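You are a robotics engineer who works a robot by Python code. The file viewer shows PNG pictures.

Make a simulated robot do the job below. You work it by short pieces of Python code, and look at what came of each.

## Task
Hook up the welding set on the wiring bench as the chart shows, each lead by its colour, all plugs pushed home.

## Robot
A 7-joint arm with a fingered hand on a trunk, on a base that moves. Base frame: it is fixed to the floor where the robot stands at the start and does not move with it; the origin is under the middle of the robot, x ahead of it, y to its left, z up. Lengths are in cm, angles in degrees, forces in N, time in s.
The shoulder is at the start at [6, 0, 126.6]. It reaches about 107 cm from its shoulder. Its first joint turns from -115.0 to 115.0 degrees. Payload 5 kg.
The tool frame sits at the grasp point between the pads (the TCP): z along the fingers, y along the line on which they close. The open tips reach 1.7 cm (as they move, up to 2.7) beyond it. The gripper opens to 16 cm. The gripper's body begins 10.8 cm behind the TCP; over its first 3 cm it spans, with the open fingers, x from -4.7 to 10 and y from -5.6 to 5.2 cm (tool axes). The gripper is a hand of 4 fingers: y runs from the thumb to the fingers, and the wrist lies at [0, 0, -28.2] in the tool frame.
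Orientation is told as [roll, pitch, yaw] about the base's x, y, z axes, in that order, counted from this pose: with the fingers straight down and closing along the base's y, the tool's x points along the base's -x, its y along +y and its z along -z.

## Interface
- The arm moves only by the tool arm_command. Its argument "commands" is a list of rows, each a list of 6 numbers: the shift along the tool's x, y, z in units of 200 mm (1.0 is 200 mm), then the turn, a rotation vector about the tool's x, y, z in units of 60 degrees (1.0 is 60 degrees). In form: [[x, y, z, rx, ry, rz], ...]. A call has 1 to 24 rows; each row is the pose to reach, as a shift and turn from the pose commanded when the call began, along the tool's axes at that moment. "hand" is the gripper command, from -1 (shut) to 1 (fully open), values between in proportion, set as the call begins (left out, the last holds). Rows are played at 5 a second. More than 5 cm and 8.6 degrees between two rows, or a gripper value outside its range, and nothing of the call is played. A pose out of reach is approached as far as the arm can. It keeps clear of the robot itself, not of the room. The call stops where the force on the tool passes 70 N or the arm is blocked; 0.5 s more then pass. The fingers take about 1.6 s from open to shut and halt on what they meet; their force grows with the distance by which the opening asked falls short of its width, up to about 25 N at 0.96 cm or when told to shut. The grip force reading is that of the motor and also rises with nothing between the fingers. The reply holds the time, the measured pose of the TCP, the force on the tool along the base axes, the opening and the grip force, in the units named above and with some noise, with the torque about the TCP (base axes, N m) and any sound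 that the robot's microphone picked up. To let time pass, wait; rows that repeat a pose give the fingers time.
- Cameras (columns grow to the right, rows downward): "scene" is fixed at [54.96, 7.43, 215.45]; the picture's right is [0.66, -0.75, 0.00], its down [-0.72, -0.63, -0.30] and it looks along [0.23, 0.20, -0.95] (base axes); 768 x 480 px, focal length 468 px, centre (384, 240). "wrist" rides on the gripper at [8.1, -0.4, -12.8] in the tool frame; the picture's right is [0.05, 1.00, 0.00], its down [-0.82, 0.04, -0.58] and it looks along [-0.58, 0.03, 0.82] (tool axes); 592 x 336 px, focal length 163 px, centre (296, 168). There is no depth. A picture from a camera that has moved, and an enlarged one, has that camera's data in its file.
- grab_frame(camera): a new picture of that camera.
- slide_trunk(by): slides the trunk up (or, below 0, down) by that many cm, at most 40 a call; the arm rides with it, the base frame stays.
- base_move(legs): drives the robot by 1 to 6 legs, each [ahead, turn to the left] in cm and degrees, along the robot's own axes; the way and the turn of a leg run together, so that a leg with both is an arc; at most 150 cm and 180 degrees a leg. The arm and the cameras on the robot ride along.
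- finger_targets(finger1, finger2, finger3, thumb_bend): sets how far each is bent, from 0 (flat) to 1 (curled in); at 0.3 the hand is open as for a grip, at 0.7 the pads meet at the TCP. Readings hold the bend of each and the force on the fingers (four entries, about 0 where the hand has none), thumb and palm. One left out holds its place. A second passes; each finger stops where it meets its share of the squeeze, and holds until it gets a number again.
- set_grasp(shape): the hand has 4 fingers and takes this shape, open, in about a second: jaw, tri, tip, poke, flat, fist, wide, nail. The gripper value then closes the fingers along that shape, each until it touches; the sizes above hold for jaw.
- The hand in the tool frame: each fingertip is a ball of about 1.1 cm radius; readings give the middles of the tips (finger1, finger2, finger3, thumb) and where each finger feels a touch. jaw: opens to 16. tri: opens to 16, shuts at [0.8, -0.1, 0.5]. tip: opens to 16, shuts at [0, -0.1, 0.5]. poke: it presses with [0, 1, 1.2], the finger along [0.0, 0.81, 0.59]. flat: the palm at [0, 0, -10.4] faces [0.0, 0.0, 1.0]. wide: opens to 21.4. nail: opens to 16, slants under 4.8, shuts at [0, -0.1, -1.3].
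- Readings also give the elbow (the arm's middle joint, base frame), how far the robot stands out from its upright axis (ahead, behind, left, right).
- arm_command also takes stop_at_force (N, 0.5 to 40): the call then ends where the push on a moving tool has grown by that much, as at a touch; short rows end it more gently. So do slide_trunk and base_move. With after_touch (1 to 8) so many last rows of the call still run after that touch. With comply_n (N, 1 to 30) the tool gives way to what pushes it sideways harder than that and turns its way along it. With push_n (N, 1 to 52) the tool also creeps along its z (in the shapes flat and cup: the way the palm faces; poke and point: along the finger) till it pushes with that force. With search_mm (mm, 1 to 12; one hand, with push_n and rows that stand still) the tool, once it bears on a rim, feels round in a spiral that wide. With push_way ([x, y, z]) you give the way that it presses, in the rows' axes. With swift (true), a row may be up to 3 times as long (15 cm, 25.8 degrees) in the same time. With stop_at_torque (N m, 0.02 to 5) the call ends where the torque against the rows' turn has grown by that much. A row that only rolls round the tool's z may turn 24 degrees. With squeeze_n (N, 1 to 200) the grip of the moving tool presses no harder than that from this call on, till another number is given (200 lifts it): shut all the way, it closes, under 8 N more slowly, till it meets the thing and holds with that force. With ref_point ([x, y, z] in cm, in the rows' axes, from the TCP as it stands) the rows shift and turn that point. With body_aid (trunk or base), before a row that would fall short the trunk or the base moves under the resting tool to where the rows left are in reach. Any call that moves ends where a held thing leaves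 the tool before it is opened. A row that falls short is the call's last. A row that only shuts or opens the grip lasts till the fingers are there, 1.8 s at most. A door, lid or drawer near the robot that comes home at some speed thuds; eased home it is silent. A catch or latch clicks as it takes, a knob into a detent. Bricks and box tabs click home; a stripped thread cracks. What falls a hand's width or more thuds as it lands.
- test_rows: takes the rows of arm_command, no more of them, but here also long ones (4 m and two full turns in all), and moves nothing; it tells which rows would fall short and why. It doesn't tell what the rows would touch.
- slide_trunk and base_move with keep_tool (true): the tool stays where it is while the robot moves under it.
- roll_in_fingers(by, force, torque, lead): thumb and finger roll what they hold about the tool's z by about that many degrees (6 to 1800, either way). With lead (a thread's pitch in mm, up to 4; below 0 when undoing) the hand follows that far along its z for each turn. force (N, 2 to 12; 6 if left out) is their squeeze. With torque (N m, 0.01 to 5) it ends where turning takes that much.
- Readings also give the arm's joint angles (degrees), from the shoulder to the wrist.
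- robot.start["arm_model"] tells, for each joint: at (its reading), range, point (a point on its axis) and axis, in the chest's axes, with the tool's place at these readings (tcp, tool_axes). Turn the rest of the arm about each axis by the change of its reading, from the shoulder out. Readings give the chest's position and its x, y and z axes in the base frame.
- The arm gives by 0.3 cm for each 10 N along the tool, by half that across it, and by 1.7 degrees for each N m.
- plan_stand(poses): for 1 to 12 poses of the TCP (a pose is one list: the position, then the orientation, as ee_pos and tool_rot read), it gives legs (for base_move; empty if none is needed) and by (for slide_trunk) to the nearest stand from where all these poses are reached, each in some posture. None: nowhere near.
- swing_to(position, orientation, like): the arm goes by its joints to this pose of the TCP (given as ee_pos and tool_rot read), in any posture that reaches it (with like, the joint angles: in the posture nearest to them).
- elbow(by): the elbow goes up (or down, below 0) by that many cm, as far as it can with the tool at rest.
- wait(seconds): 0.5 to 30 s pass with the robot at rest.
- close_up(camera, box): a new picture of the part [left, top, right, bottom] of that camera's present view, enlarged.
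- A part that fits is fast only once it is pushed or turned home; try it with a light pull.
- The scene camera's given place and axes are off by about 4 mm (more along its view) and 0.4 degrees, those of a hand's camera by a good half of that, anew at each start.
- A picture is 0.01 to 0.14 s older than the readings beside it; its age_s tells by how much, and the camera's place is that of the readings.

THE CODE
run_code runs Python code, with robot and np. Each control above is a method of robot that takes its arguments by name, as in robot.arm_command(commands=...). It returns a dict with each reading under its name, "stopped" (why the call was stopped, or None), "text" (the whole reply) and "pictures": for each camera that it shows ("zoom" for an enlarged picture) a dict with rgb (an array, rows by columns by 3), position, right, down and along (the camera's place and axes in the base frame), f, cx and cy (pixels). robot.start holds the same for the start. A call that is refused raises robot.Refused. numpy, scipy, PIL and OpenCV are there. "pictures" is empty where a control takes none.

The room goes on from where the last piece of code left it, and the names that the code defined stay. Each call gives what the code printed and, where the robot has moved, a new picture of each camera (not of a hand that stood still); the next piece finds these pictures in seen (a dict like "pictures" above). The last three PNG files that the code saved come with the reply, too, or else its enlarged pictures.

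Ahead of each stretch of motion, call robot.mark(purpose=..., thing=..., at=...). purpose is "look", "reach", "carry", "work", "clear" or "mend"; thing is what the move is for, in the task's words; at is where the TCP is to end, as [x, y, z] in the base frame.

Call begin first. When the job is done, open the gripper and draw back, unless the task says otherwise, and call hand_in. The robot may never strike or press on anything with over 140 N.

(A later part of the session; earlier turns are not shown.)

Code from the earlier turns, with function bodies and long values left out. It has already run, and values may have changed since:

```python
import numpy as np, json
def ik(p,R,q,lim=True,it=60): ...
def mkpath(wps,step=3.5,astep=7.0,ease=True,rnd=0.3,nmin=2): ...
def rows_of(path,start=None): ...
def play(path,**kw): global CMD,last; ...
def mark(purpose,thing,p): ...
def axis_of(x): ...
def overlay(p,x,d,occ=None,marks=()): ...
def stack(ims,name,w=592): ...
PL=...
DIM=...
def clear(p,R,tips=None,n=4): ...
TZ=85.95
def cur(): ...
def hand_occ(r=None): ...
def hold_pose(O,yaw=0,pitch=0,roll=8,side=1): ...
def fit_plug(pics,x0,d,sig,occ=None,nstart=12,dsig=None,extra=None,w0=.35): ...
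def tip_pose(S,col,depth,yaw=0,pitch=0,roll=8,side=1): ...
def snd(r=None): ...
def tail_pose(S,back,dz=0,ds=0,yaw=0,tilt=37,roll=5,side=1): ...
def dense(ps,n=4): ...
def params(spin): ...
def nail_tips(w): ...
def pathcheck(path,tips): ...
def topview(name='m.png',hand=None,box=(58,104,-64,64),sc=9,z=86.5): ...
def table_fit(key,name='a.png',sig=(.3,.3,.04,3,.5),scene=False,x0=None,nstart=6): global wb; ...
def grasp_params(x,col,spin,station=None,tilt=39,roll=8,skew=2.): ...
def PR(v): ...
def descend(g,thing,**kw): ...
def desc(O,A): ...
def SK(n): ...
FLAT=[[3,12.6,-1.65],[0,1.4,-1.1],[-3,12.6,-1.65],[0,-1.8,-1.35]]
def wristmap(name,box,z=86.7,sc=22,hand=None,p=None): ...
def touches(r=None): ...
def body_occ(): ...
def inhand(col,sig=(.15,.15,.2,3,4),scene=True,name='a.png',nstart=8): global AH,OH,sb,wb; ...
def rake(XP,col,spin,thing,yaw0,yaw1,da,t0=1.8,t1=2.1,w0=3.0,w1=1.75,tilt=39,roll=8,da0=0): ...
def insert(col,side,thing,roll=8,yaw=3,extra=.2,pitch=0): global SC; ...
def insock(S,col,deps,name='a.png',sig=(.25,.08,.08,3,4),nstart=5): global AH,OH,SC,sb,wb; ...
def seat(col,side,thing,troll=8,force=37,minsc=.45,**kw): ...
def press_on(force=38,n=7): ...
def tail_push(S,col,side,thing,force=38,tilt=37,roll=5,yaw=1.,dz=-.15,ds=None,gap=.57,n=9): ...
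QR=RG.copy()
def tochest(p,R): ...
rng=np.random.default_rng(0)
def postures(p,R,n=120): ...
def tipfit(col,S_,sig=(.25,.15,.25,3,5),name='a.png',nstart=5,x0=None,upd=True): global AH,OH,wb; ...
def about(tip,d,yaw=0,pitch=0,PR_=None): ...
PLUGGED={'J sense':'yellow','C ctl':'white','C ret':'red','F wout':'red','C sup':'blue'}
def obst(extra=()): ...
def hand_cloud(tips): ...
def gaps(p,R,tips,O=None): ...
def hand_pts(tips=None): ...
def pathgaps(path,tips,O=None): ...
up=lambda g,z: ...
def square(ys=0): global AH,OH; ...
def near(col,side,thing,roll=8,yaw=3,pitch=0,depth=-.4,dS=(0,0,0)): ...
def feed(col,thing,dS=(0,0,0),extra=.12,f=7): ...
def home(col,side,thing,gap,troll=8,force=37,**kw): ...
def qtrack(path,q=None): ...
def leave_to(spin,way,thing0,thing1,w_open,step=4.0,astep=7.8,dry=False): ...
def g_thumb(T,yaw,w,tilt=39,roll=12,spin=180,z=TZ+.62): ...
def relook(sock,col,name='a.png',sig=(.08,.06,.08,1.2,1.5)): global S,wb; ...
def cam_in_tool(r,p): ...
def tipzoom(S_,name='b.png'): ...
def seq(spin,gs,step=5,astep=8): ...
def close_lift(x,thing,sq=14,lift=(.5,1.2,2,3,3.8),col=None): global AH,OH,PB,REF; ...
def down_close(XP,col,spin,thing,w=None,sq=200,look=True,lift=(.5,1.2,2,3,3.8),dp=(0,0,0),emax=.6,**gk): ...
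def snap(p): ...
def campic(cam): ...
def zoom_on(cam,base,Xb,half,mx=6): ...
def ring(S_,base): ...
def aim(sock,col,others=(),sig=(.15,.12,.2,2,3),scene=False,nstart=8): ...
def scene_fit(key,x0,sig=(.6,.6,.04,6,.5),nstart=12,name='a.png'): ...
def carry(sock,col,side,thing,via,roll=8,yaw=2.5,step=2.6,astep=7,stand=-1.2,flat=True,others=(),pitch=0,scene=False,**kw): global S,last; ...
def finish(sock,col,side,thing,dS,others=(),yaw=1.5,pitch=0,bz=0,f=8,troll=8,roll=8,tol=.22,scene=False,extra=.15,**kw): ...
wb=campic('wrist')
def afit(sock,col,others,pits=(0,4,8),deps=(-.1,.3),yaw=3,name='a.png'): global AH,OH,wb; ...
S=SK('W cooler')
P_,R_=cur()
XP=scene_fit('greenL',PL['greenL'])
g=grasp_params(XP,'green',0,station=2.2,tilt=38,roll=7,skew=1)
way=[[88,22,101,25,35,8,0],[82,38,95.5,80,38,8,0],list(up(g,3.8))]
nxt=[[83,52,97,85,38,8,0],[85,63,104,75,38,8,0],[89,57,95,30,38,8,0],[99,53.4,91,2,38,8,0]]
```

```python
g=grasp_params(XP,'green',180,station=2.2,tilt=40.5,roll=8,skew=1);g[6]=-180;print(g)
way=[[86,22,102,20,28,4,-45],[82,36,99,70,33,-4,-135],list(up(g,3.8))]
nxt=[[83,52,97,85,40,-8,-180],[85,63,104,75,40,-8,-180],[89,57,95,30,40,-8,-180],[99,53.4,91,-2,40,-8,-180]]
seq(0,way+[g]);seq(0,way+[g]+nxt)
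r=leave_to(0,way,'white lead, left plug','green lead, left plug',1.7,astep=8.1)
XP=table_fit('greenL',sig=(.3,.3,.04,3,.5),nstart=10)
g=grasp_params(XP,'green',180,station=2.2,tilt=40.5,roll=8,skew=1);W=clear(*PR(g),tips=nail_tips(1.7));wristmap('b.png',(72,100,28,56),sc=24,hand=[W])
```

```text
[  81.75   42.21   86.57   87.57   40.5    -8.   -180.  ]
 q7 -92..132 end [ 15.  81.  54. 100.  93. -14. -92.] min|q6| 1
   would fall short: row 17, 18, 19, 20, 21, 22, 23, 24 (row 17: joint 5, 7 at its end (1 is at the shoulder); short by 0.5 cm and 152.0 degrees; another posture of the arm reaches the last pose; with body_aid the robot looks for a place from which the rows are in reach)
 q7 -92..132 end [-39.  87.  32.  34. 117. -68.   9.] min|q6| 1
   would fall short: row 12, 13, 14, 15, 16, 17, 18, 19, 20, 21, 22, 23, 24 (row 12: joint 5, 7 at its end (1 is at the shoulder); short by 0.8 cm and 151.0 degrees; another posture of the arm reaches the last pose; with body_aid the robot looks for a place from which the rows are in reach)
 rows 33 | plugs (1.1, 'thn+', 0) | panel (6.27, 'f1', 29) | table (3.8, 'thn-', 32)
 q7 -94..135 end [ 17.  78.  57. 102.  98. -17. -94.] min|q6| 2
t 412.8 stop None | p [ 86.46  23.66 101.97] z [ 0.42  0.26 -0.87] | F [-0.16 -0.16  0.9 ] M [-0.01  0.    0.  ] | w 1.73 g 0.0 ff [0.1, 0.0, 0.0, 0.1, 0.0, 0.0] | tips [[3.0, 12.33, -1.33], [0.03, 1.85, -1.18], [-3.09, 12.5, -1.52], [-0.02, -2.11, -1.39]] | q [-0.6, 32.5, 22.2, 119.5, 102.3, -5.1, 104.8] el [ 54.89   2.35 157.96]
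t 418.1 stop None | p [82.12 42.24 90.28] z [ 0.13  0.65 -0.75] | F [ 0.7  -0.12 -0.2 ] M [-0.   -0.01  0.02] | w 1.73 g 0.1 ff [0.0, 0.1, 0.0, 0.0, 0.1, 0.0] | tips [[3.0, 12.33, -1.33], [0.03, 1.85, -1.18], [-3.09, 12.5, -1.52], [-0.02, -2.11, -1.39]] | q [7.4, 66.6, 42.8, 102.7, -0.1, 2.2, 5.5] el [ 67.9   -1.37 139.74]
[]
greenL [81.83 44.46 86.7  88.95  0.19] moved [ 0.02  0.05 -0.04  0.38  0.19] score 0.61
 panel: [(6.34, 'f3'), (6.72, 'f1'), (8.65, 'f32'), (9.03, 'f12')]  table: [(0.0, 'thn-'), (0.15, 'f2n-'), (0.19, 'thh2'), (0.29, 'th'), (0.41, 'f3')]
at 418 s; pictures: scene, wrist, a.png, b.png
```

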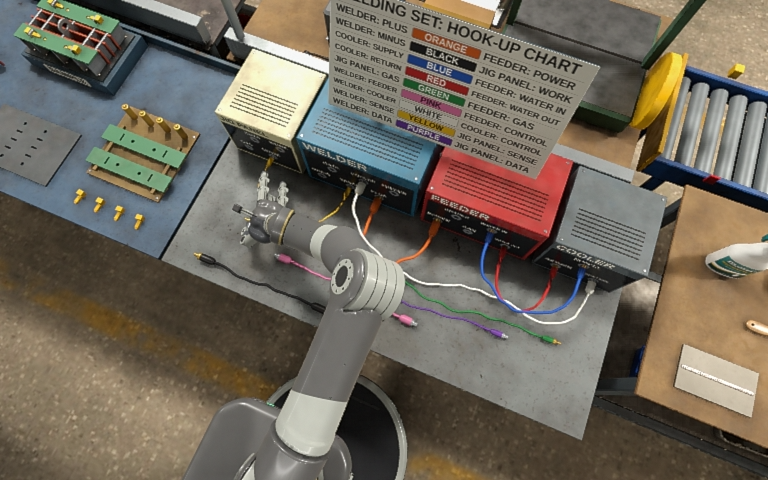

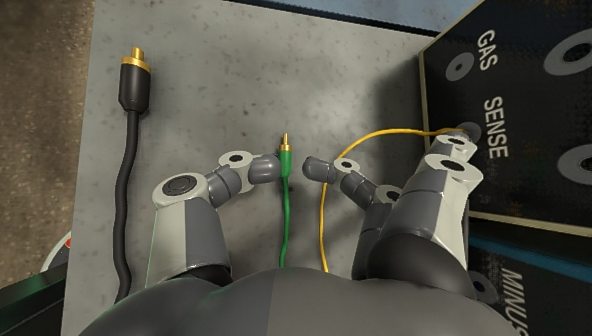

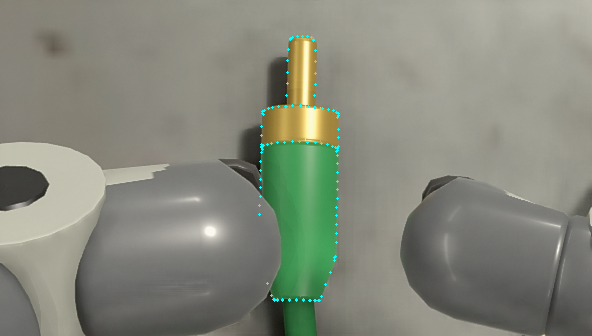

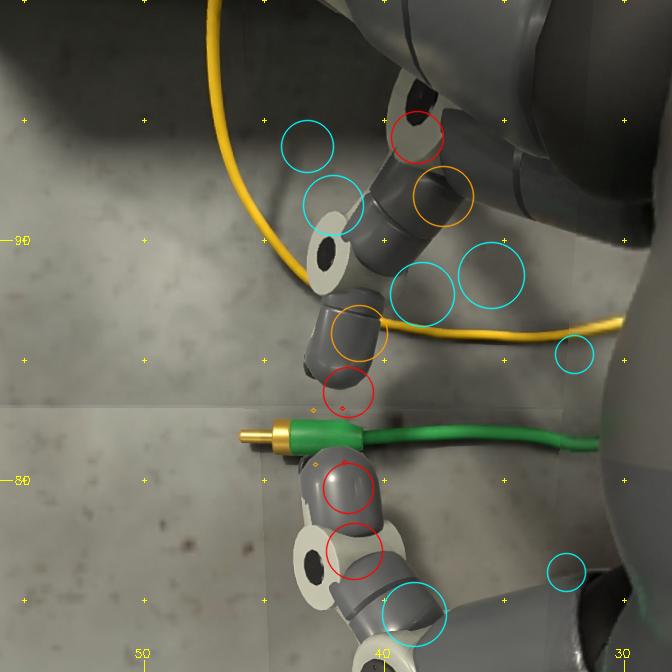

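```python
r=down_close(XP,'green',180,'green lead, left plug',station=2.2,tilt=40.5,roll=8,skew=1,emax=.3)
nxt=[[83,52,97,85,40,-8,180],[85,63,104,75,40,-8,180],[89,57,95,30,40,-8,180],[99,53.4,91,-2,40,-8,180]];seq(180,nxt)
```

```text
t 419.3 stop None | p [81.94 42.41 87.36] z [ 0.13  0.65 -0.75] | F [-0.28 -1.49 -0.3 ] M [ 0.05 -0.01  0.04] | w 1.73 g 0.0 ff [0.0, 0.0, 0.1, 0.0, 0.0, 0.0] | tips [[3.0, 12.33, -1.33], [0.03, 1.85, -1.18], [-3.09, 12.5, -1.52], [-0.02, -2.11, -1.39]] | q [7.1, 70.3, 42.3, 100.9, -1.1, 1.2, 4.4] el [ 68.87  -1.5  137.21]
t 420.6 stop stopped in row 4: the force on the tool changed by as much as was asked; the commanded pose now lies on the row's line, as far along as the tool got | p [81.75 42.38 86.45] z [ 0.13  0.65 -0.75] | F [-0.35  0.54  0.8 ] M [-0.02  0.04 -0.01] | w 1.76 g 0.1 ff [0.0, 0.1, 0.0, 0.0, 1.3, 0.0] | tips [[3.0, 12.33, -1.33], [0.03, 1.85, -1.18], [-3.09, 12.5, -1.52], [-0.02, -2.11, -1.39]] | q [7.0, 71.4, 42.1, 100.4, -1.3, 0.8, 4.2] el [ 68.7   -1.15 136.66]
['touch: [-, -, -, [-0.87, -2.25, -0.19]]', "stopped in row 4: the force on the tool changed by as much as was asked; the commanded pose now lies on the row's line, as far along as the tool got"]
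 above plan by [-0.2   0.07 -0.08]
t 421.9 stop None | p [81.88 42.21 86.67] z [ 0.13  0.64 -0.75] | F [ 0.63 -0.63  1.6 ] M [-0.05 -0.22  0.01] | w 0.58 g 16.9 ff [0.0, 12.7, 1.9, 0.1, 12.9, 0.0] | tips [[3.03, 11.05, -0.42], [-0.05, 1.27, -1.16], [-2.92, 11.44, -0.75], [-0.02, -1.7, -1.48]] | q [7.0, 71.4, 42.0, 100.5, -1.3, 0.5, 4.2] el [ 68.7   -1.15 136.66]
['mean force: [0.25, 0.13, 0.73]', 'touch: [-, [-0.01, 0.55, -0.28], [-3.57, 11.41, -0.02], [0.09, -0.84, -0.36]]']
 on bench [81.87 44.38 86.63 86.65  0.53] score 0.62 z-true -0.11
t 423.4 stop None | p [81.86 42.42 90.42] z [ 0.13  0.64 -0.76] | F [ 0.38 -0.13 -0.7 ] M [0.04 0.01 0.  ] | w 0.5 g 11.0 ff [0.0, 9.8, 0.0, 0.1, 10.2, 0.0] | tips [[2.98, 10.12, 0.3], [-0.04, 1.31, -1.09], [-3.03, 9.62, 0.43], [-0.02, -1.7, -1.48]] | q [7.1, 66.2, 42.6, 102.6, -0.1, 2.9, 5.4] el [ 67.59  -0.91 140.11]
['touch: [-, [-0.13, 0.58, -0.29], -, [0.04, -0.77, -0.21]]']
plug [81.86 44.63 90.31 87.46  0.83] score 0.61 n 1
plug [81.87 44.63 90.33 87.76  0.71] score 0.52 n 2
 in hand: O [ 1.63 -0.09  1.5 ] tilt 39.5 yslope 0.7 axis at x=0: [ 0.   -0.11  0.16] station -2.11
 q7 9..121 end [-66.  97. -75.  36.  32.  57. 121.] min|q6| 3
   every row is in reach
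at 423 s; pictures: scene, wrist, b.png, a.png
```

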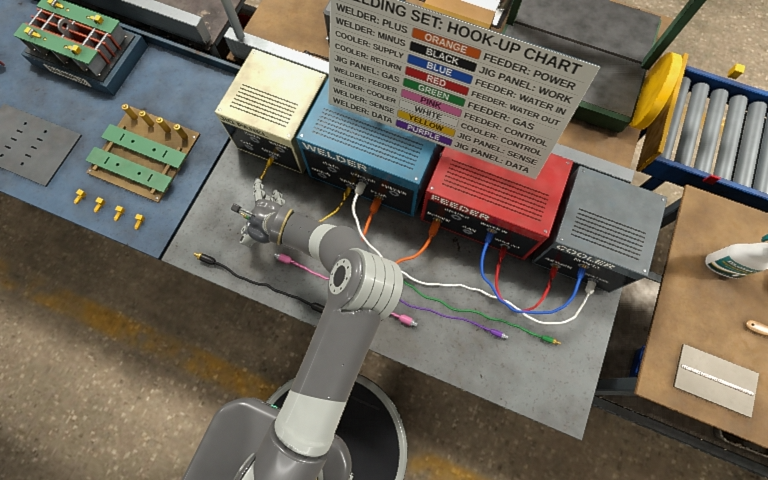

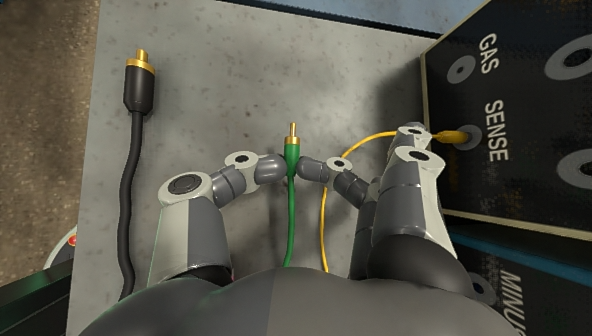

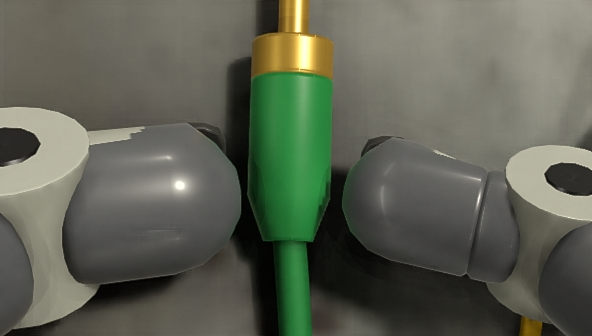

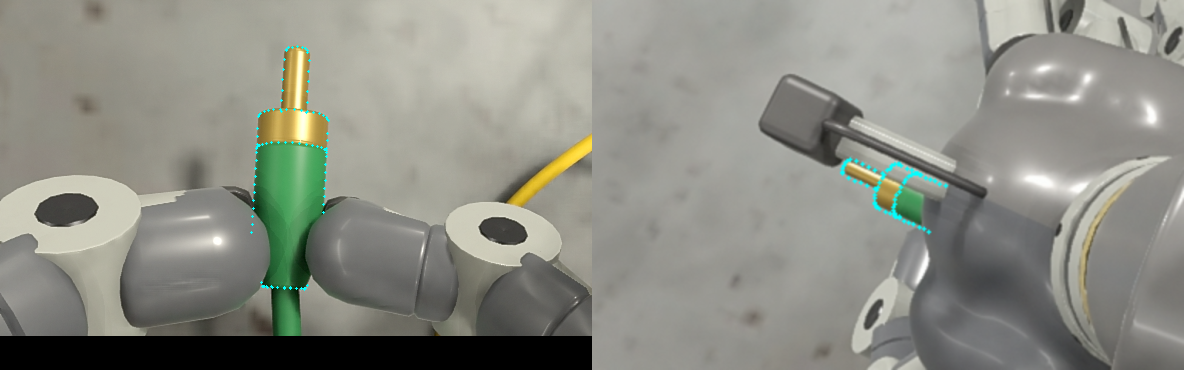

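```python
wps=[hold_pose([82.3,53,96],88,0,8,-1),hold_pose([84,66,105.5],80,0,8,-1)];path=mkpath(wps,2.6,6);pathgaps(path,FLAT)
mark('carry','green lead, left plug',wps[-1][0]);last=robot.finger_targets(finger1=0,finger3=0)
r=play(path,stop_at_force=None) if False else play(path);print(snd())
topview('m.png',box=(60,104,-60,70),sc=9);x=inhand('green',scene=False,sig=(.2,.2,.25,3,5))
```

```text
rows 12 | plugs (3.29, 'f3', 2) | panel (4.81, 'f1', 11) | table (4.62, 'thn-', 0)
t 427.2 stop None | p [ 83.9   63.6  105.44] z [ 0.22  0.61 -0.76] | F [ 0.13 -0.89 -0.5 ] M [0.02 0.   0.03] | w 12.27 g 9.4 ff [0.0, 9.7, 0.0, 0.0, 9.9, 0.1] | tips [[2.99, 11.69, -0.69], [-0.04, 1.31, -1.09], [-3.01, 12.64, -1.68], [-0.02, -1.7, -1.48]] | q [-32.1, 52.0, 19.9, 78.5, 9.4, 18.5, 29.1] el [ 58.25  19.42 147.92]
['touch: [-, [-0.03, 0.63, -0.29], -, [-0.04, -0.77, -0.33]]']
plug [ 84.18  65.79 105.35  80.12   1.27] score 0.61 n 1
 in hand: O [ 1.65 -0.09  1.46] tilt 38.3 yslope 0.5 axis at x=0: [ 0.   -0.11  0.16] station -2.11
at 427 s; pictures: scene, wrist, m.png, a.png
```

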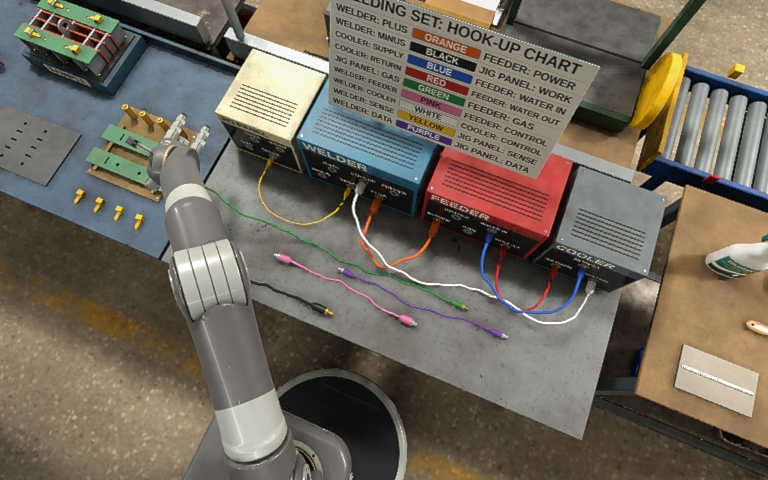

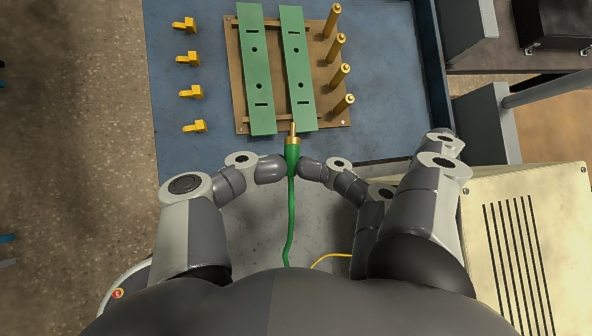

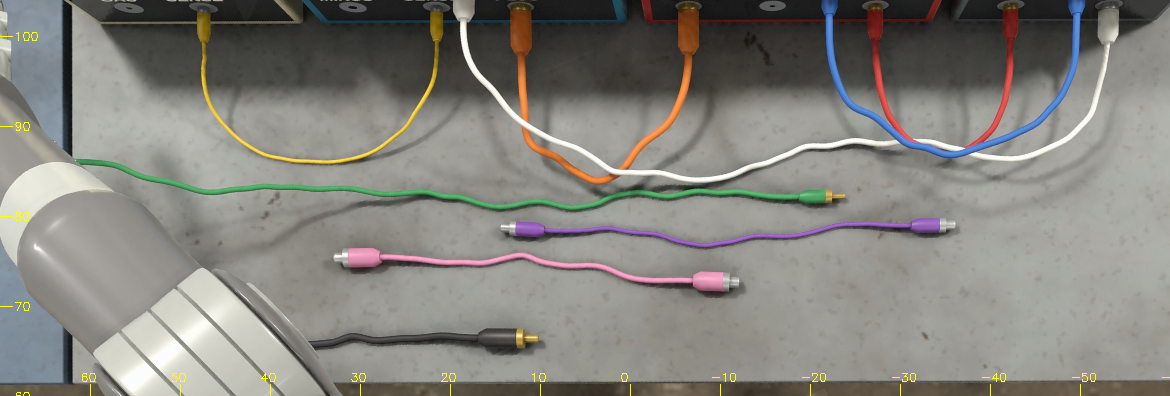

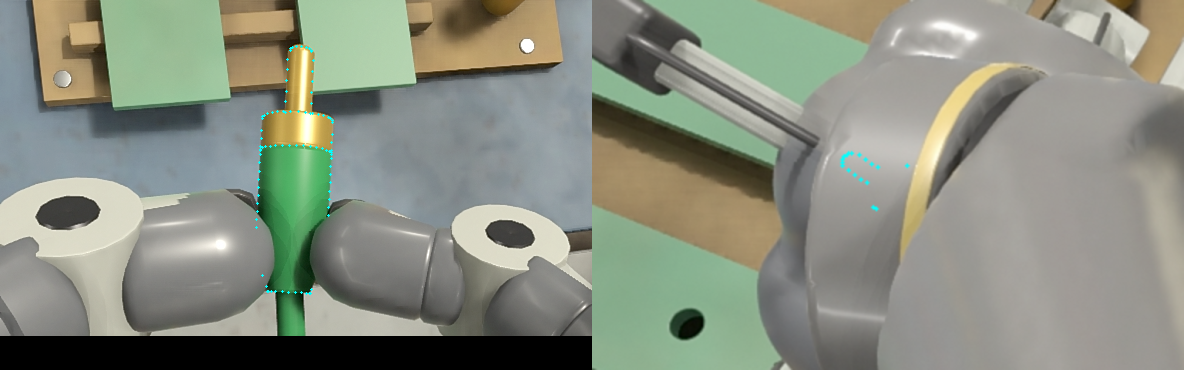

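```python
via=[[85.5,71,107.5,68],[89,60,99,28]]
S=SK('J gas');path=mkpath([hold_pose(v[:3],v[3],0,8,-1) for v in via]+[tip_pose(S,'green',-1.2,-2,0,8,-1)],2.6,7);qtrack(path);tr=robot.test_rows(commands=rows_of(path))['text'].split('\n')[0];print(tr)
if 'every row' in tr:
    dS=carry('J gas','green',-1,'green lead, left plug',via=via,yaw=2,others=['J data','J work'],step=2.6)
```

```text
q7 33..124 end [-69.  90. -61.  43.  18.  52. 124.] min|q6| 16
every row is in reach
 rows 15 | plugs (2.11, 'f32', 14) | panel (2.95, 'f1', 14) | table (4.55, 'thn-', 14)
t 432.0 stop None | p [96.35 53.49 91.26] z [ 0.62 -0.12 -0.78] | F [0.22 0.66 0.8 ] M [ 0.   -0.02  0.  ] | w 13.12 g 9.5 ff [0.0, 9.7, 0.1, 0.0, 9.9, 0.0] | tips [[3.0, 12.63, -1.6], [-0.04, 1.31, -1.09], [-3.02, 12.57, -1.66], [-0.02, -1.7, -1.48]] | q [-69.7, 89.9, -61.0, 45.0, 19.6, 51.0, 124.1] el [ 47.84  36.01 125.21]
['touch: [-, [-0.07, 0.5, -0.24], -, [-0.06, -0.78, -0.25]]']
plug [98.57 53.54 91.23 -1.79  2.17] score 0.61 n 1
 in hand: O [ 1.72 -0.11  1.38] tilt 36.3 yslope 0.6 axis at x=0: [-0.   -0.14  0.12] station -2.14
   J gas [ 0.01 -0.06  0.02] inl 1.00
   J data [ 0.08 -0.04  0.01] inl 0.98
  dS [ 0.04 -0.05  0.02]
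 tip-socket [-1.5   0.04  0.37] yaw,pitch [-1.79  2.17]
at 432 s; pictures: scene, wrist, a.png
```

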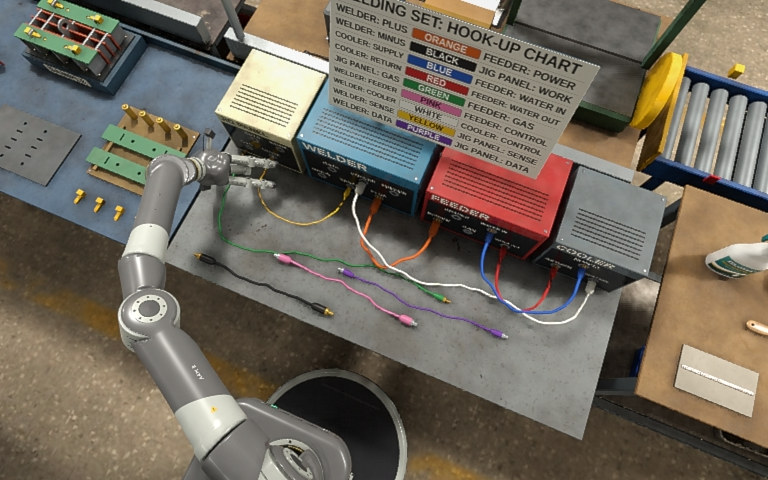

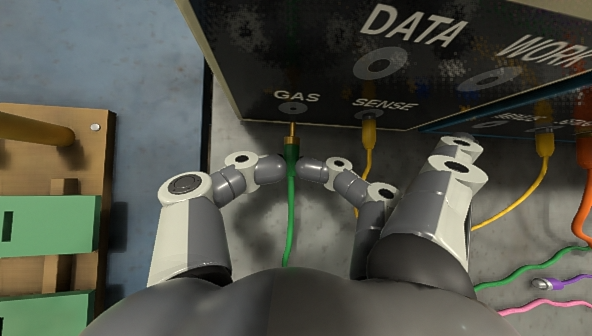

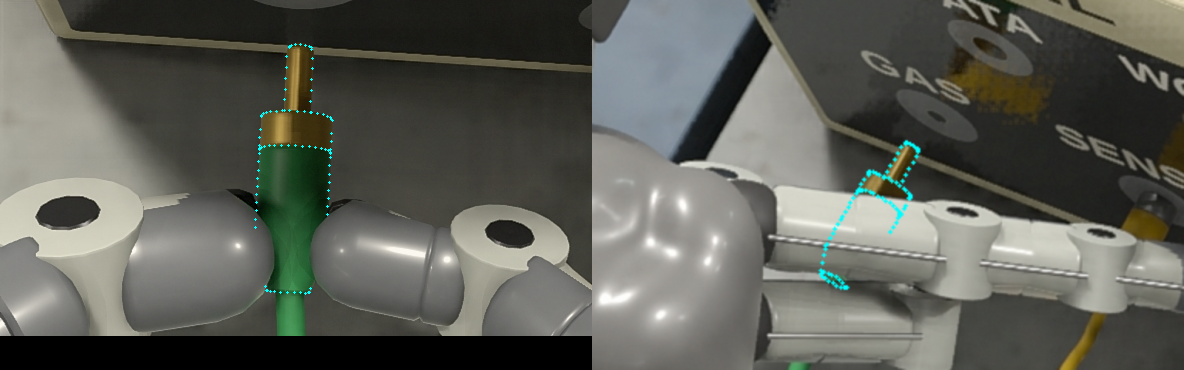

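```python
r=near('green',-1,'green lead, left plug',yaw=2,pitch=.5,depth=-.35,dS=dS)
dS=aim('J gas','green',['J data']);tipzoom(S+dS)
```

```text
t 433.1 stop None | p [97.64 53.43 90.92] z [ 0.59 -0.13 -0.79] | F [-0.35  0.22  0.9 ] M [ 0.01 -0.01  0.  ] | w 13.12 g 10.0 ff [0.0, 9.8, 0.0, 0.0, 10.0, 0.0] | tips [[3.0, 12.63, -1.6], [-0.04, 1.31, -1.09], [-3.02, 12.57, -1.66], [-0.02, -1.7, -1.48]] | q [-65.2, 91.4, -61.1, 37.2, 18.1, 56.4, 123.0] el [ 50.68  34.49 124.09]
 tip-socket [-0.22 -0.05 -0.09] yaw,pitch [-2.19  0.39]
plug [99.86 53.46 90.8  -2.2   0.83] score 0.63 n 1
 in hand: O [ 1.72 -0.11  1.41] tilt 35.9 yslope 0.7 axis at x=0: [-0.   -0.13  0.17] station -2.12
   J gas [ 0.06 -0.08 -0.08] inl 0.94
   J data [ 0.12 -0.09 -0.08] inl 1.00
  dS [ 0.08 -0.08 -0.08]
 tip-socket [-0.25 -0.03 -0.01] yaw,pitch [-2.2   0.83]
at 433 s; pictures: scene, wrist, a.png, b.png
```

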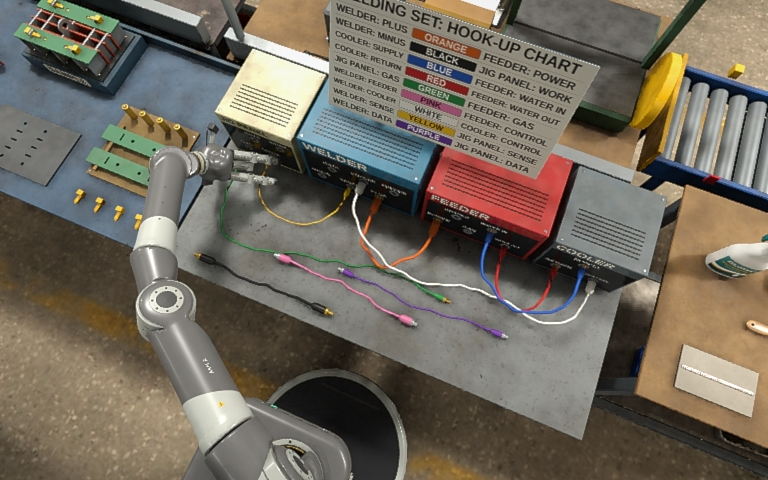

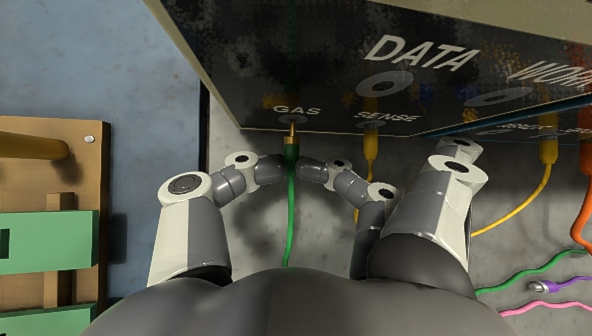

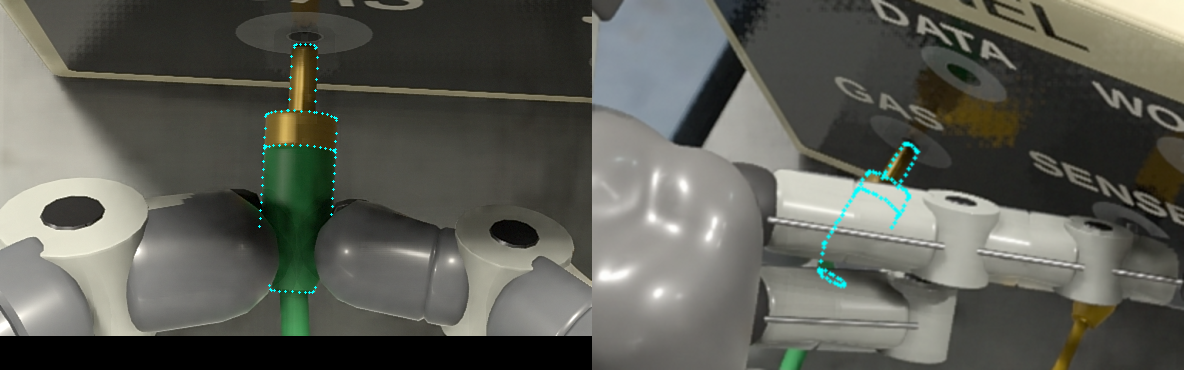

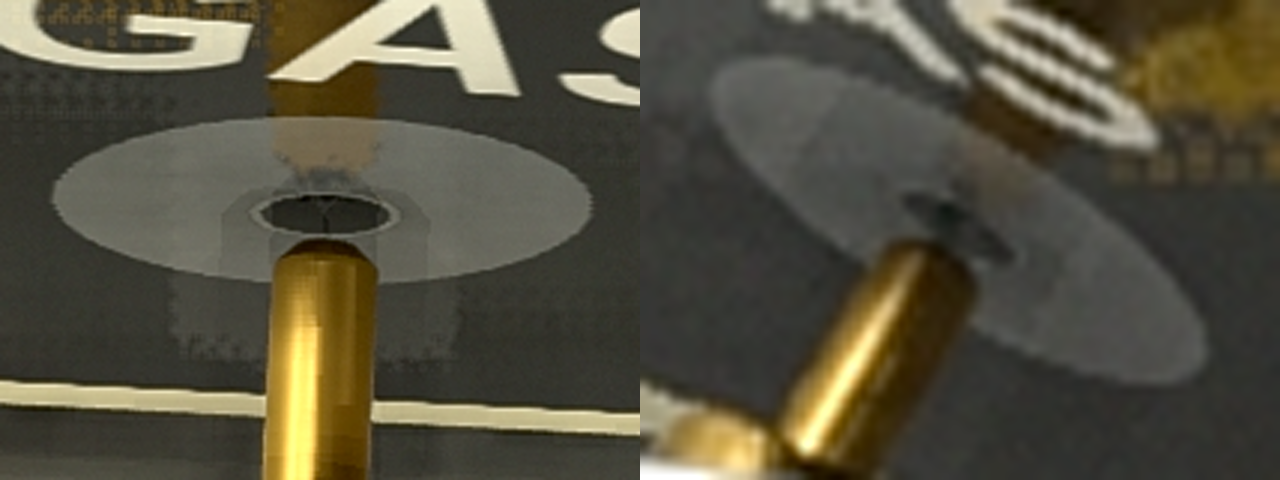

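```python
gap=feed('green','green lead, left plug',dS=dS,f=6,extra=.15)
if gap<1.0 and SC>.4:
    print(gaps(*tail_pose(S,gap+3.6+.3,-.15,0,1,37,14,-1),[[3,9.45,.45],[0,.8,-1.4],[-3,9.45,.45],[0,-1.3,-1.6]]))
    ok=home('green',-1,'green lead, left plug',min(gap,.75),troll=14)
else: tipzoom(S,'c.png')
```

```text
tip-socket [-0.25 -0.03 -0.01] yaw,pitch [-2.2   0.83]
t 434.9 stop stopped in row 6: the force on the tool changed by as much as was asked; the commanded pose now lies on the row's line, as far along as the tool got | p [98.64 53.36 90.85] z [ 0.59 -0.13 -0.79] | F [3.03 0.89 0.  ] M [-0.03 -0.02  0.03] | w 13.12 g 9.0 ff [0.0, 9.2, 0.1, 0.0, 9.8, 0.0] | tips [[3.0, 12.63, -1.6], [-0.04, 1.31, -1.09], [-3.02, 12.57, -1.66], [-0.02, -1.7, -1.48]] | q [-62.8, 92.5, -61.6, 32.9, 17.2, 58.3, 123.2] el [ 51.62  33.46 123.64]
['touch: [-, [-0.21, 0.57, -0.21], -, [-0.2, -0.73, -0.17]]', "stopped in row 6: the force on the tool changed by as much as was asked; the commanded pose now lies on the row's line, as far along as the tool got"]
 tip-socket [ 0.83 -0.18 -0.16] yaw,pitch [-2.24  0.82]
gap 0.70 score 0.59 [(1.48, 0.32), (0.73, 0.57), (0.7, 0.59)]
 tip-socket [ 0.79 -0.14  0.05] yaw,pitch [-1.6   4.83]
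plugs 0.55 f3-f32 | panel 0.40 f1 | table 2.93 f3
t 436.4 stop None | p [96.31 53.02 89.93] z [ 0.59 -0.2  -0.78] | F [-0.47 -0.48 -0.1 ] M [-0.01 -0.01 -0.03] | w 2.1 g 0.1 ff [0.1, 0.0, 0.0, 0.1, 0.0, 0.0] | tips [[3.04, 12.49, -1.45], [0.01, 2.1, -1.19], [-3.02, 12.54, -1.52], [0.04, -2.35, -1.34]] | q [-65.5, 94.1, -63.3, 33.5, 13.8, 62.3, 122.5] el [ 50.36  34.31 122.29]
 off by [ 0.18 -0.11 -0.13]
t 439.3 stop None | p [97.77 53.32 89.79] z [ 0.6  -0.2  -0.78] | F [-27.09  -4.83   0.2 ] M [ 0.08 -0.23  0.06] | w 0.0 g 24.6 ff [0.1, 8.0, 0.1, 0.0, 3.4, 0.0] | tips [[2.97, 10.59, -0.04], [0.06, 0.86, -1.45], [-2.97, 10.68, -0.07], [-0.03, -1.24, -1.55]] | q [-56.4, 98.4, -66.1, 15.0, 10.2, 71.6, 123.8] el [ 55.22  30.67 119.69]
['mean force: [-23.64, -13.27, -0.03]', 'touch: [-, [0.73, 0.23, -0.73], -, [0.77, -0.28, -0.42]]', 'out of reach, approached as far as the arm can: row 2 (row 2: the arm is stretched; short by 0.0 cm and 0.0 degrees)', 'heard: snap']
gap -0.03 score 0.55 [(0.68, 0.33), (-0.03, 0.55)]
 tip-socket [ 1.53 -0.11  0.09] yaw,pitch [-2.   3.1]
SNAP
at 439 s; pictures: scene, wrist, b.png, a.png
```

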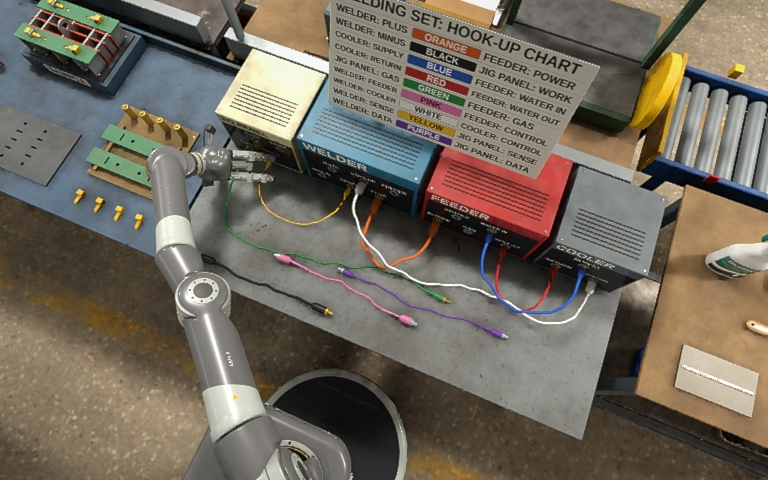

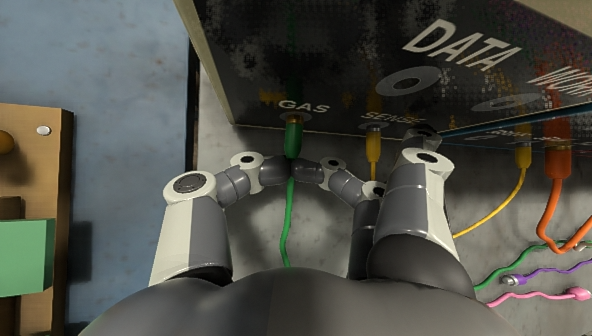

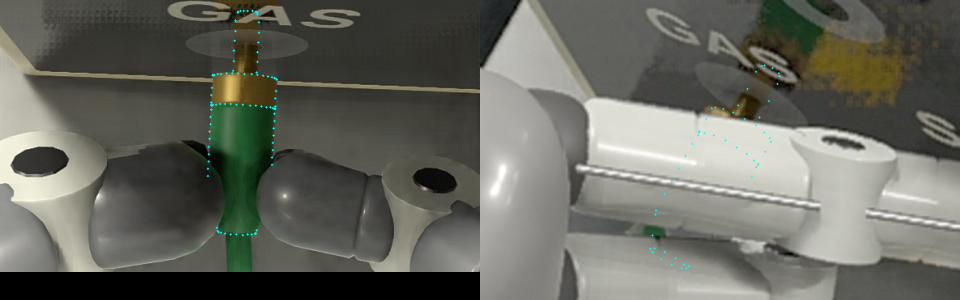

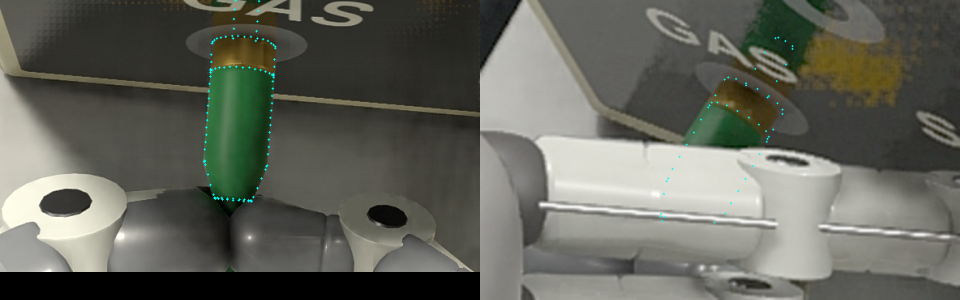

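```python
PLUGGED['J gas']='green'
topview('m.png',box=(60,104,-45,64),sc=11)
XP=scene_fit('blackR',PL['blackR'])
```

```text
blackR [ 66.43  11.72  87.09 -89.77   0.17] score 0.60
at 439 s; pictures: m.png, a.png
```

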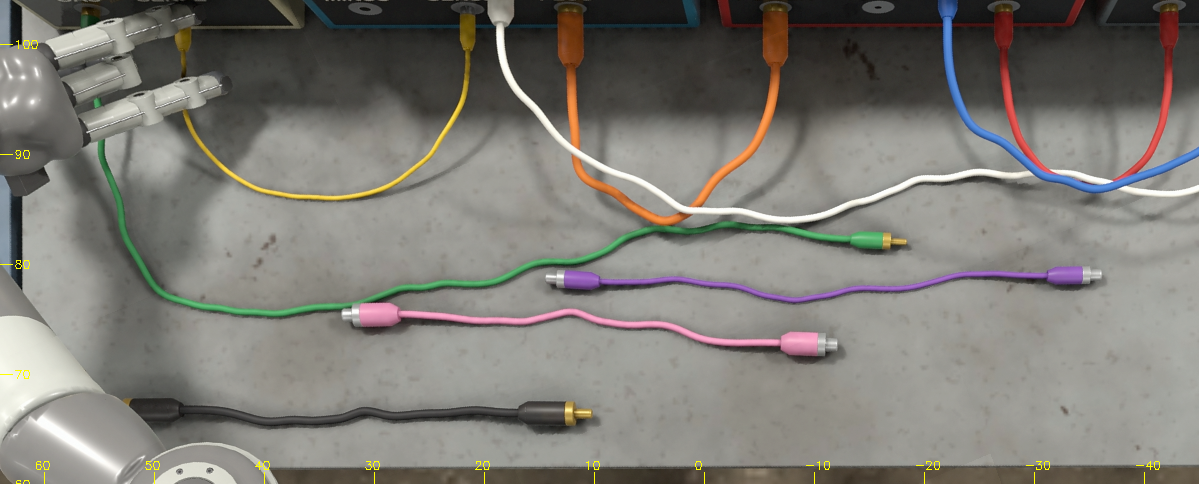

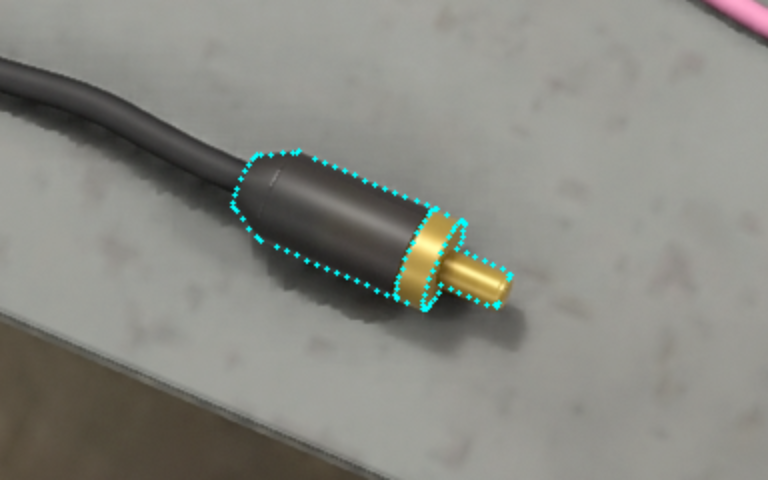

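```python
def family(p,R,q0,n=40):
    pc,Rc=tochest(p,R);out=[]
    for i in range(n):
        q,e=ik(pc,Rc,np.array(q0)+rng.normal(size=7)*[25,10,35,5,25,20,20])
        if e<2e-3:out.append((np.minimum(q-QR[:,0],QR[:,1]-q).min(),q))
    out=[o for o in out if o[1][4]+o[1][6]>150];out.sort(key=lambda o:-o[0])
    return [(round(m),np.round(q).astype(int).tolist()) for m,q in out[:2]]
for ro in (8,16,24):
    print(ro,family(*PR(np.array([99,49.4,98,2,38,ro,0.])),[-40,65,0,70,140,-25,150]))
    print('  tail',family(*tail_pose(SK('J data'),3.8,-.15,0,1,37,ro,1),[-40,65,0,70,140,-25,150]))
```

```text
8 [(5, [-49, 62, -14, 70, 157, -21, 167]), (5, [-49, 61, -13, 70, 156, -21, 167])]
  tail [(4, [-50, 62, -13, 69, 157, -22, 168]), (4, [-50, 62, -13, 69, 157, -22, 168])]
16 [(7, [-47, 60, -13, 75, 156, -10, 165]), (5, [-47, 59, -12, 75, 154, -10, 167])]
  tail [(6, [-48, 61, -13, 75, 158, -11, 166]), (6, [-48, 61, -13, 75, 158, -11, 165])]
24 [(8, [-44, 58, -11, 80, 155, 1, 164]), (8, [-44, 58, -11, 80, 156, 1, 162])]
  tail [(8, [-45, 59, -11, 79, 156, 0, 164]), (7, [-45, 59, -11, 79, 157, 0, 163])]
at 439 s; pictures: none, as the robot has not moved
```

```python
g=grasp_params(XP,'black',180,station=2.7,tilt=40,roll=7,skew=0);print(g)
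way=[[88,47,98,-8,36,-8,180],[75,28,99,-45,36,-8,180],[67.5,16.5,94,-82,39,-7,180],list(up(g,4.2))]
nxt=[[68,16,95,-80,40,-8,180],[78,23,99,-45,40,-8,180],[90,28.5,95,-12,40,-8,180],[98.3,29.3,91,-2,40,-8,180]]
seq(180,way+[g]);seq(180,way+[g]+nxt)
leave_to(180,way,'','',2.6,dry=True)
```

```text
[ 66.42  14.42  86.57 -89.77  40.    -7.   180.  ]
 q7 121..160 end [-90.  88. -62. 107.  30.  75. 160.] min|q6| 47
   every row is in reach
 q7 106..159 end [-63.  70. -43.  90.  32.   8. 106.] min|q6| 8
   every row is in reach
 rows 15 | plugs (4.59, 'th-thh2', 0) | panel (8.1, 'camR', 0) | table (4.17, 'thn-', 14)
 q7 120..158 end [-91.  85. -65. 109.  26.  77. 158.] min|q6| 48
at 439 s; pictures: scene, wrist
```

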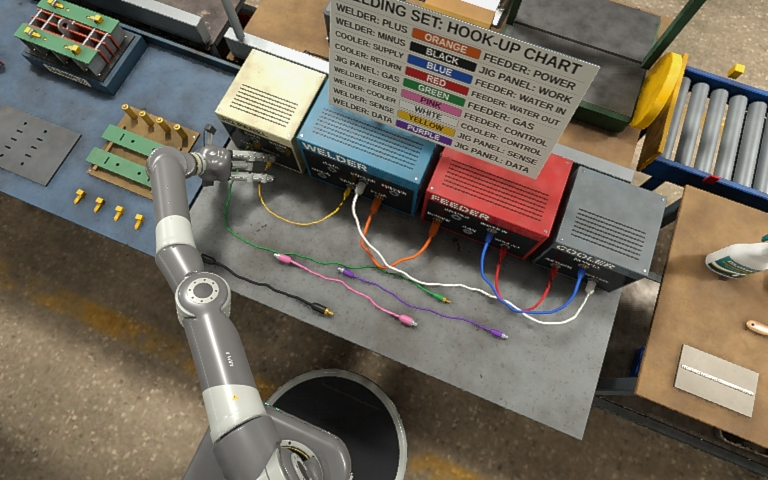

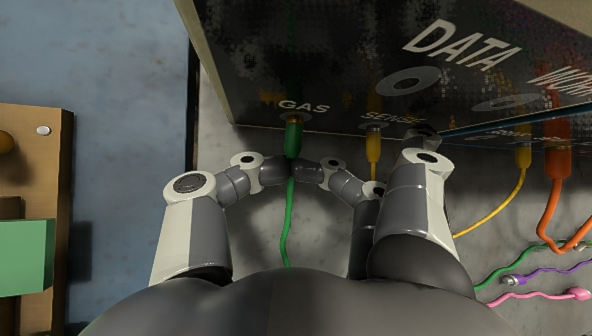

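```python
r=leave_to(180,way,'green lead, left plug','black lead, right plug',2.6)
def table_fit(key,name='a.png',sig=(.3,.3,.04,3,.5),x0=None,nstart=6):
    global wb,TSC
    col=key[:-1];d=DIM[col];wb=campic('wrist');x0=np.array([*PL[key][:2],TZ+.05+d[3],PL[key][2],0.]) if x0 is None else x0
    pw=zoom_on('wrist',wb,x0[:3]-(d[2]-d[0])/2*axis_of(x0),3.4);occ=hand_occ()
    x,d,sc=fit_plug([pw],x0,d,sig,occ,nstart=nstart);TSC=sc;print(key,x,'moved',(x-x0),'score %.2f'%sc);stack([overlay(pw,x,d,occ)],name);PL[key]=[x[0],x[1],x[3]];return x
XP=table_fit('blackR',sig=(.3,.3,.04,3,.5),nstart=10,name='c.png')
if TSC>.45 and not any('out of reach' in s for s in snd()):
    r=down_close(XP,'black',180,'black lead, right plug',station=2.7,tilt=40,roll=7,skew=0,emax=.3)
```

```text
rows 15 | plugs (4.59, 'th-thh2', 0) | panel (8.1, 'camR', 0) | table (4.17, 'thn-', 14)
 q7 120..158 end [-91.  85. -65. 109.  26.  77. 158.] min|q6| 48
t 441.5 stop None | p [91.74 48.7  95.77] z [ 0.58 -0.2  -0.79] | F [ 0.06  0.19 -2.  ] M [0.01 0.03 0.02] | w 2.61 g 0.1 ff [0.1, 0.0, 0.0, 0.1, 0.1, 0.0] | tips [[2.97, 12.35, -1.42], [0.08, 2.32, -1.1], [-3.0, 12.51, -1.49], [0.13, -2.74, -1.39]] | q [-78.7, 80.7, -60.1, 65.0, 19.1, 49.3, 120.6] el [ 41.98  37.88 131.03]
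t 444.7 stop None | p [66.28 14.62 90.51] z [-0.09 -0.65 -0.76] | F [ 0.1  -0.66 -0.3 ] M [0.   0.   0.01] | w 2.6 g 0.0 ff [0.0, 0.0, 0.0, 0.0, 0.1, 0.0] | tips [[2.97, 12.35, -1.42], [0.08, 2.32, -1.1], [-3.0, 12.51, -1.49], [0.13, -2.74, -1.39]] | q [-91.3, 84.9, -65.1, 109.0, 26.3, 76.9, 158.2] el [ 33.64  39.48 128.86]
[]
blackR [ 66.29  11.79  87.04 -90.03   0.62] moved [-0.13  0.07 -0.05 -0.26  0.62] score 0.58
t 446.0 stop None | p [66.29 14.53 87.45] z [-0.09 -0.64 -0.76] | F [-0.06  0.76  0.4 ] M [-0.02 -0.    0.  ] | w 2.6 g 0.0 ff [0.0, 0.0, 0.0, 0.1, 0.0, 0.0] | tips [[2.97, 12.35, -1.42], [0.08, 2.32, -1.1], [-3.0, 12.51, -1.49], [0.13, -2.74, -1.39]] | q [-90.4, 87.5, -63.0, 107.2, 29.5, 75.7, 159.6] el [ 34.26  39.73 126.94]
t 447.6 stop stopped in row 5: the force on the tool changed by as much as was asked; the commanded pose now lies on the row's line, as far along as the tool got | p [66.11 14.6  86.55] z [-0.09 -0.64 -0.76] | F [0.28 0.22 0.3 ] M [-0.02  0.02  0.01] | w 2.6 g 0.1 ff [0.1, 0.0, 0.0, 0.0, 1.1, 0.0] | tips [[2.97, 12.35, -1.42], [0.08, 2.32, -1.1], [-3.0, 12.51, -1.49], [0.13, -2.74, -1.39]] | q [-90.3, 88.3, -62.3, 106.8, 30.5, 75.2, 160.0] el [ 34.41  39.7  126.06]
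['touch: [-, -, -, [-0.75, -2.62, -0.25]]', "stopped in row 5: the force on the tool changed by as much as was asked; the commanded pose now lies on the row's line, as far along as the tool got"]
 above plan by [-0.03  0.16  0.02]
t 448.9 stop None | p [66.18 14.55 86.61] z [-0.09 -0.64 -0.76] | F [-1.11  0.47 -0.3 ] M [ 0.   -0.02  0.02] | w 1.45 g 24.9 ff [0.0, 19.4, 0.1, 0.0, 18.3, 0.0] | tips [[3.04, 11.2, -0.49], [0.01, 1.71, -1.21], [-2.98, 11.12, -0.45], [-0.05, -2.14, -1.49]] | q [-90.4, 88.3, -62.3, 106.9, 30.5, 75.2, 160.0] el [ 34.5   39.66 126.52]
['mean force: [0.27, -0.09, 0.54]', 'touch: [-, [0.12, 0.86, -0.83], -, [0.05, -1.24, -0.91]]']
 on bench [ 66.35  11.7   87.01 -89.43   2.05] score 0.61 z-true -0.08
t 451.0 stop None | p [66.22 14.49 90.17] z [-0.1  -0.64 -0.76] | F [-1.36  0.03 -0.1 ] M [-0.07  0.02  0.  ] | w 1.44 g 25.0 ff [0.0, 19.7, 0.1, 0.0, 18.6, 0.0] | tips [[3.05, 9.45, 0.53], [0.01, 1.71, -1.21], [-3.02, 9.51, 0.4], [-0.05, -2.14, -1.49]] | q [-91.0, 84.9, -64.8, 109.0, 26.7, 77.0, 158.1] el [ 34.05  39.34 128.8 ]
['touch: [-, [0.04, 0.83, -0.74], -, [-0.01, -1.11, -0.88]]']
plug [ 66.39  11.63  90.62 -89.78   2.85] score 0.63 n 1
plug [ 66.4   11.68  90.69 -90.04   1.72] score 0.63 n 2
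 in hand: O [ 2.5  -0.13  1.4 ] tilt 38.5 yslope -0.0 axis at x=0: [ 0.   -0.13 -0.58] station -3.19
at 451 s; pictures: scene, wrist, c.png, b.png, a.png
```

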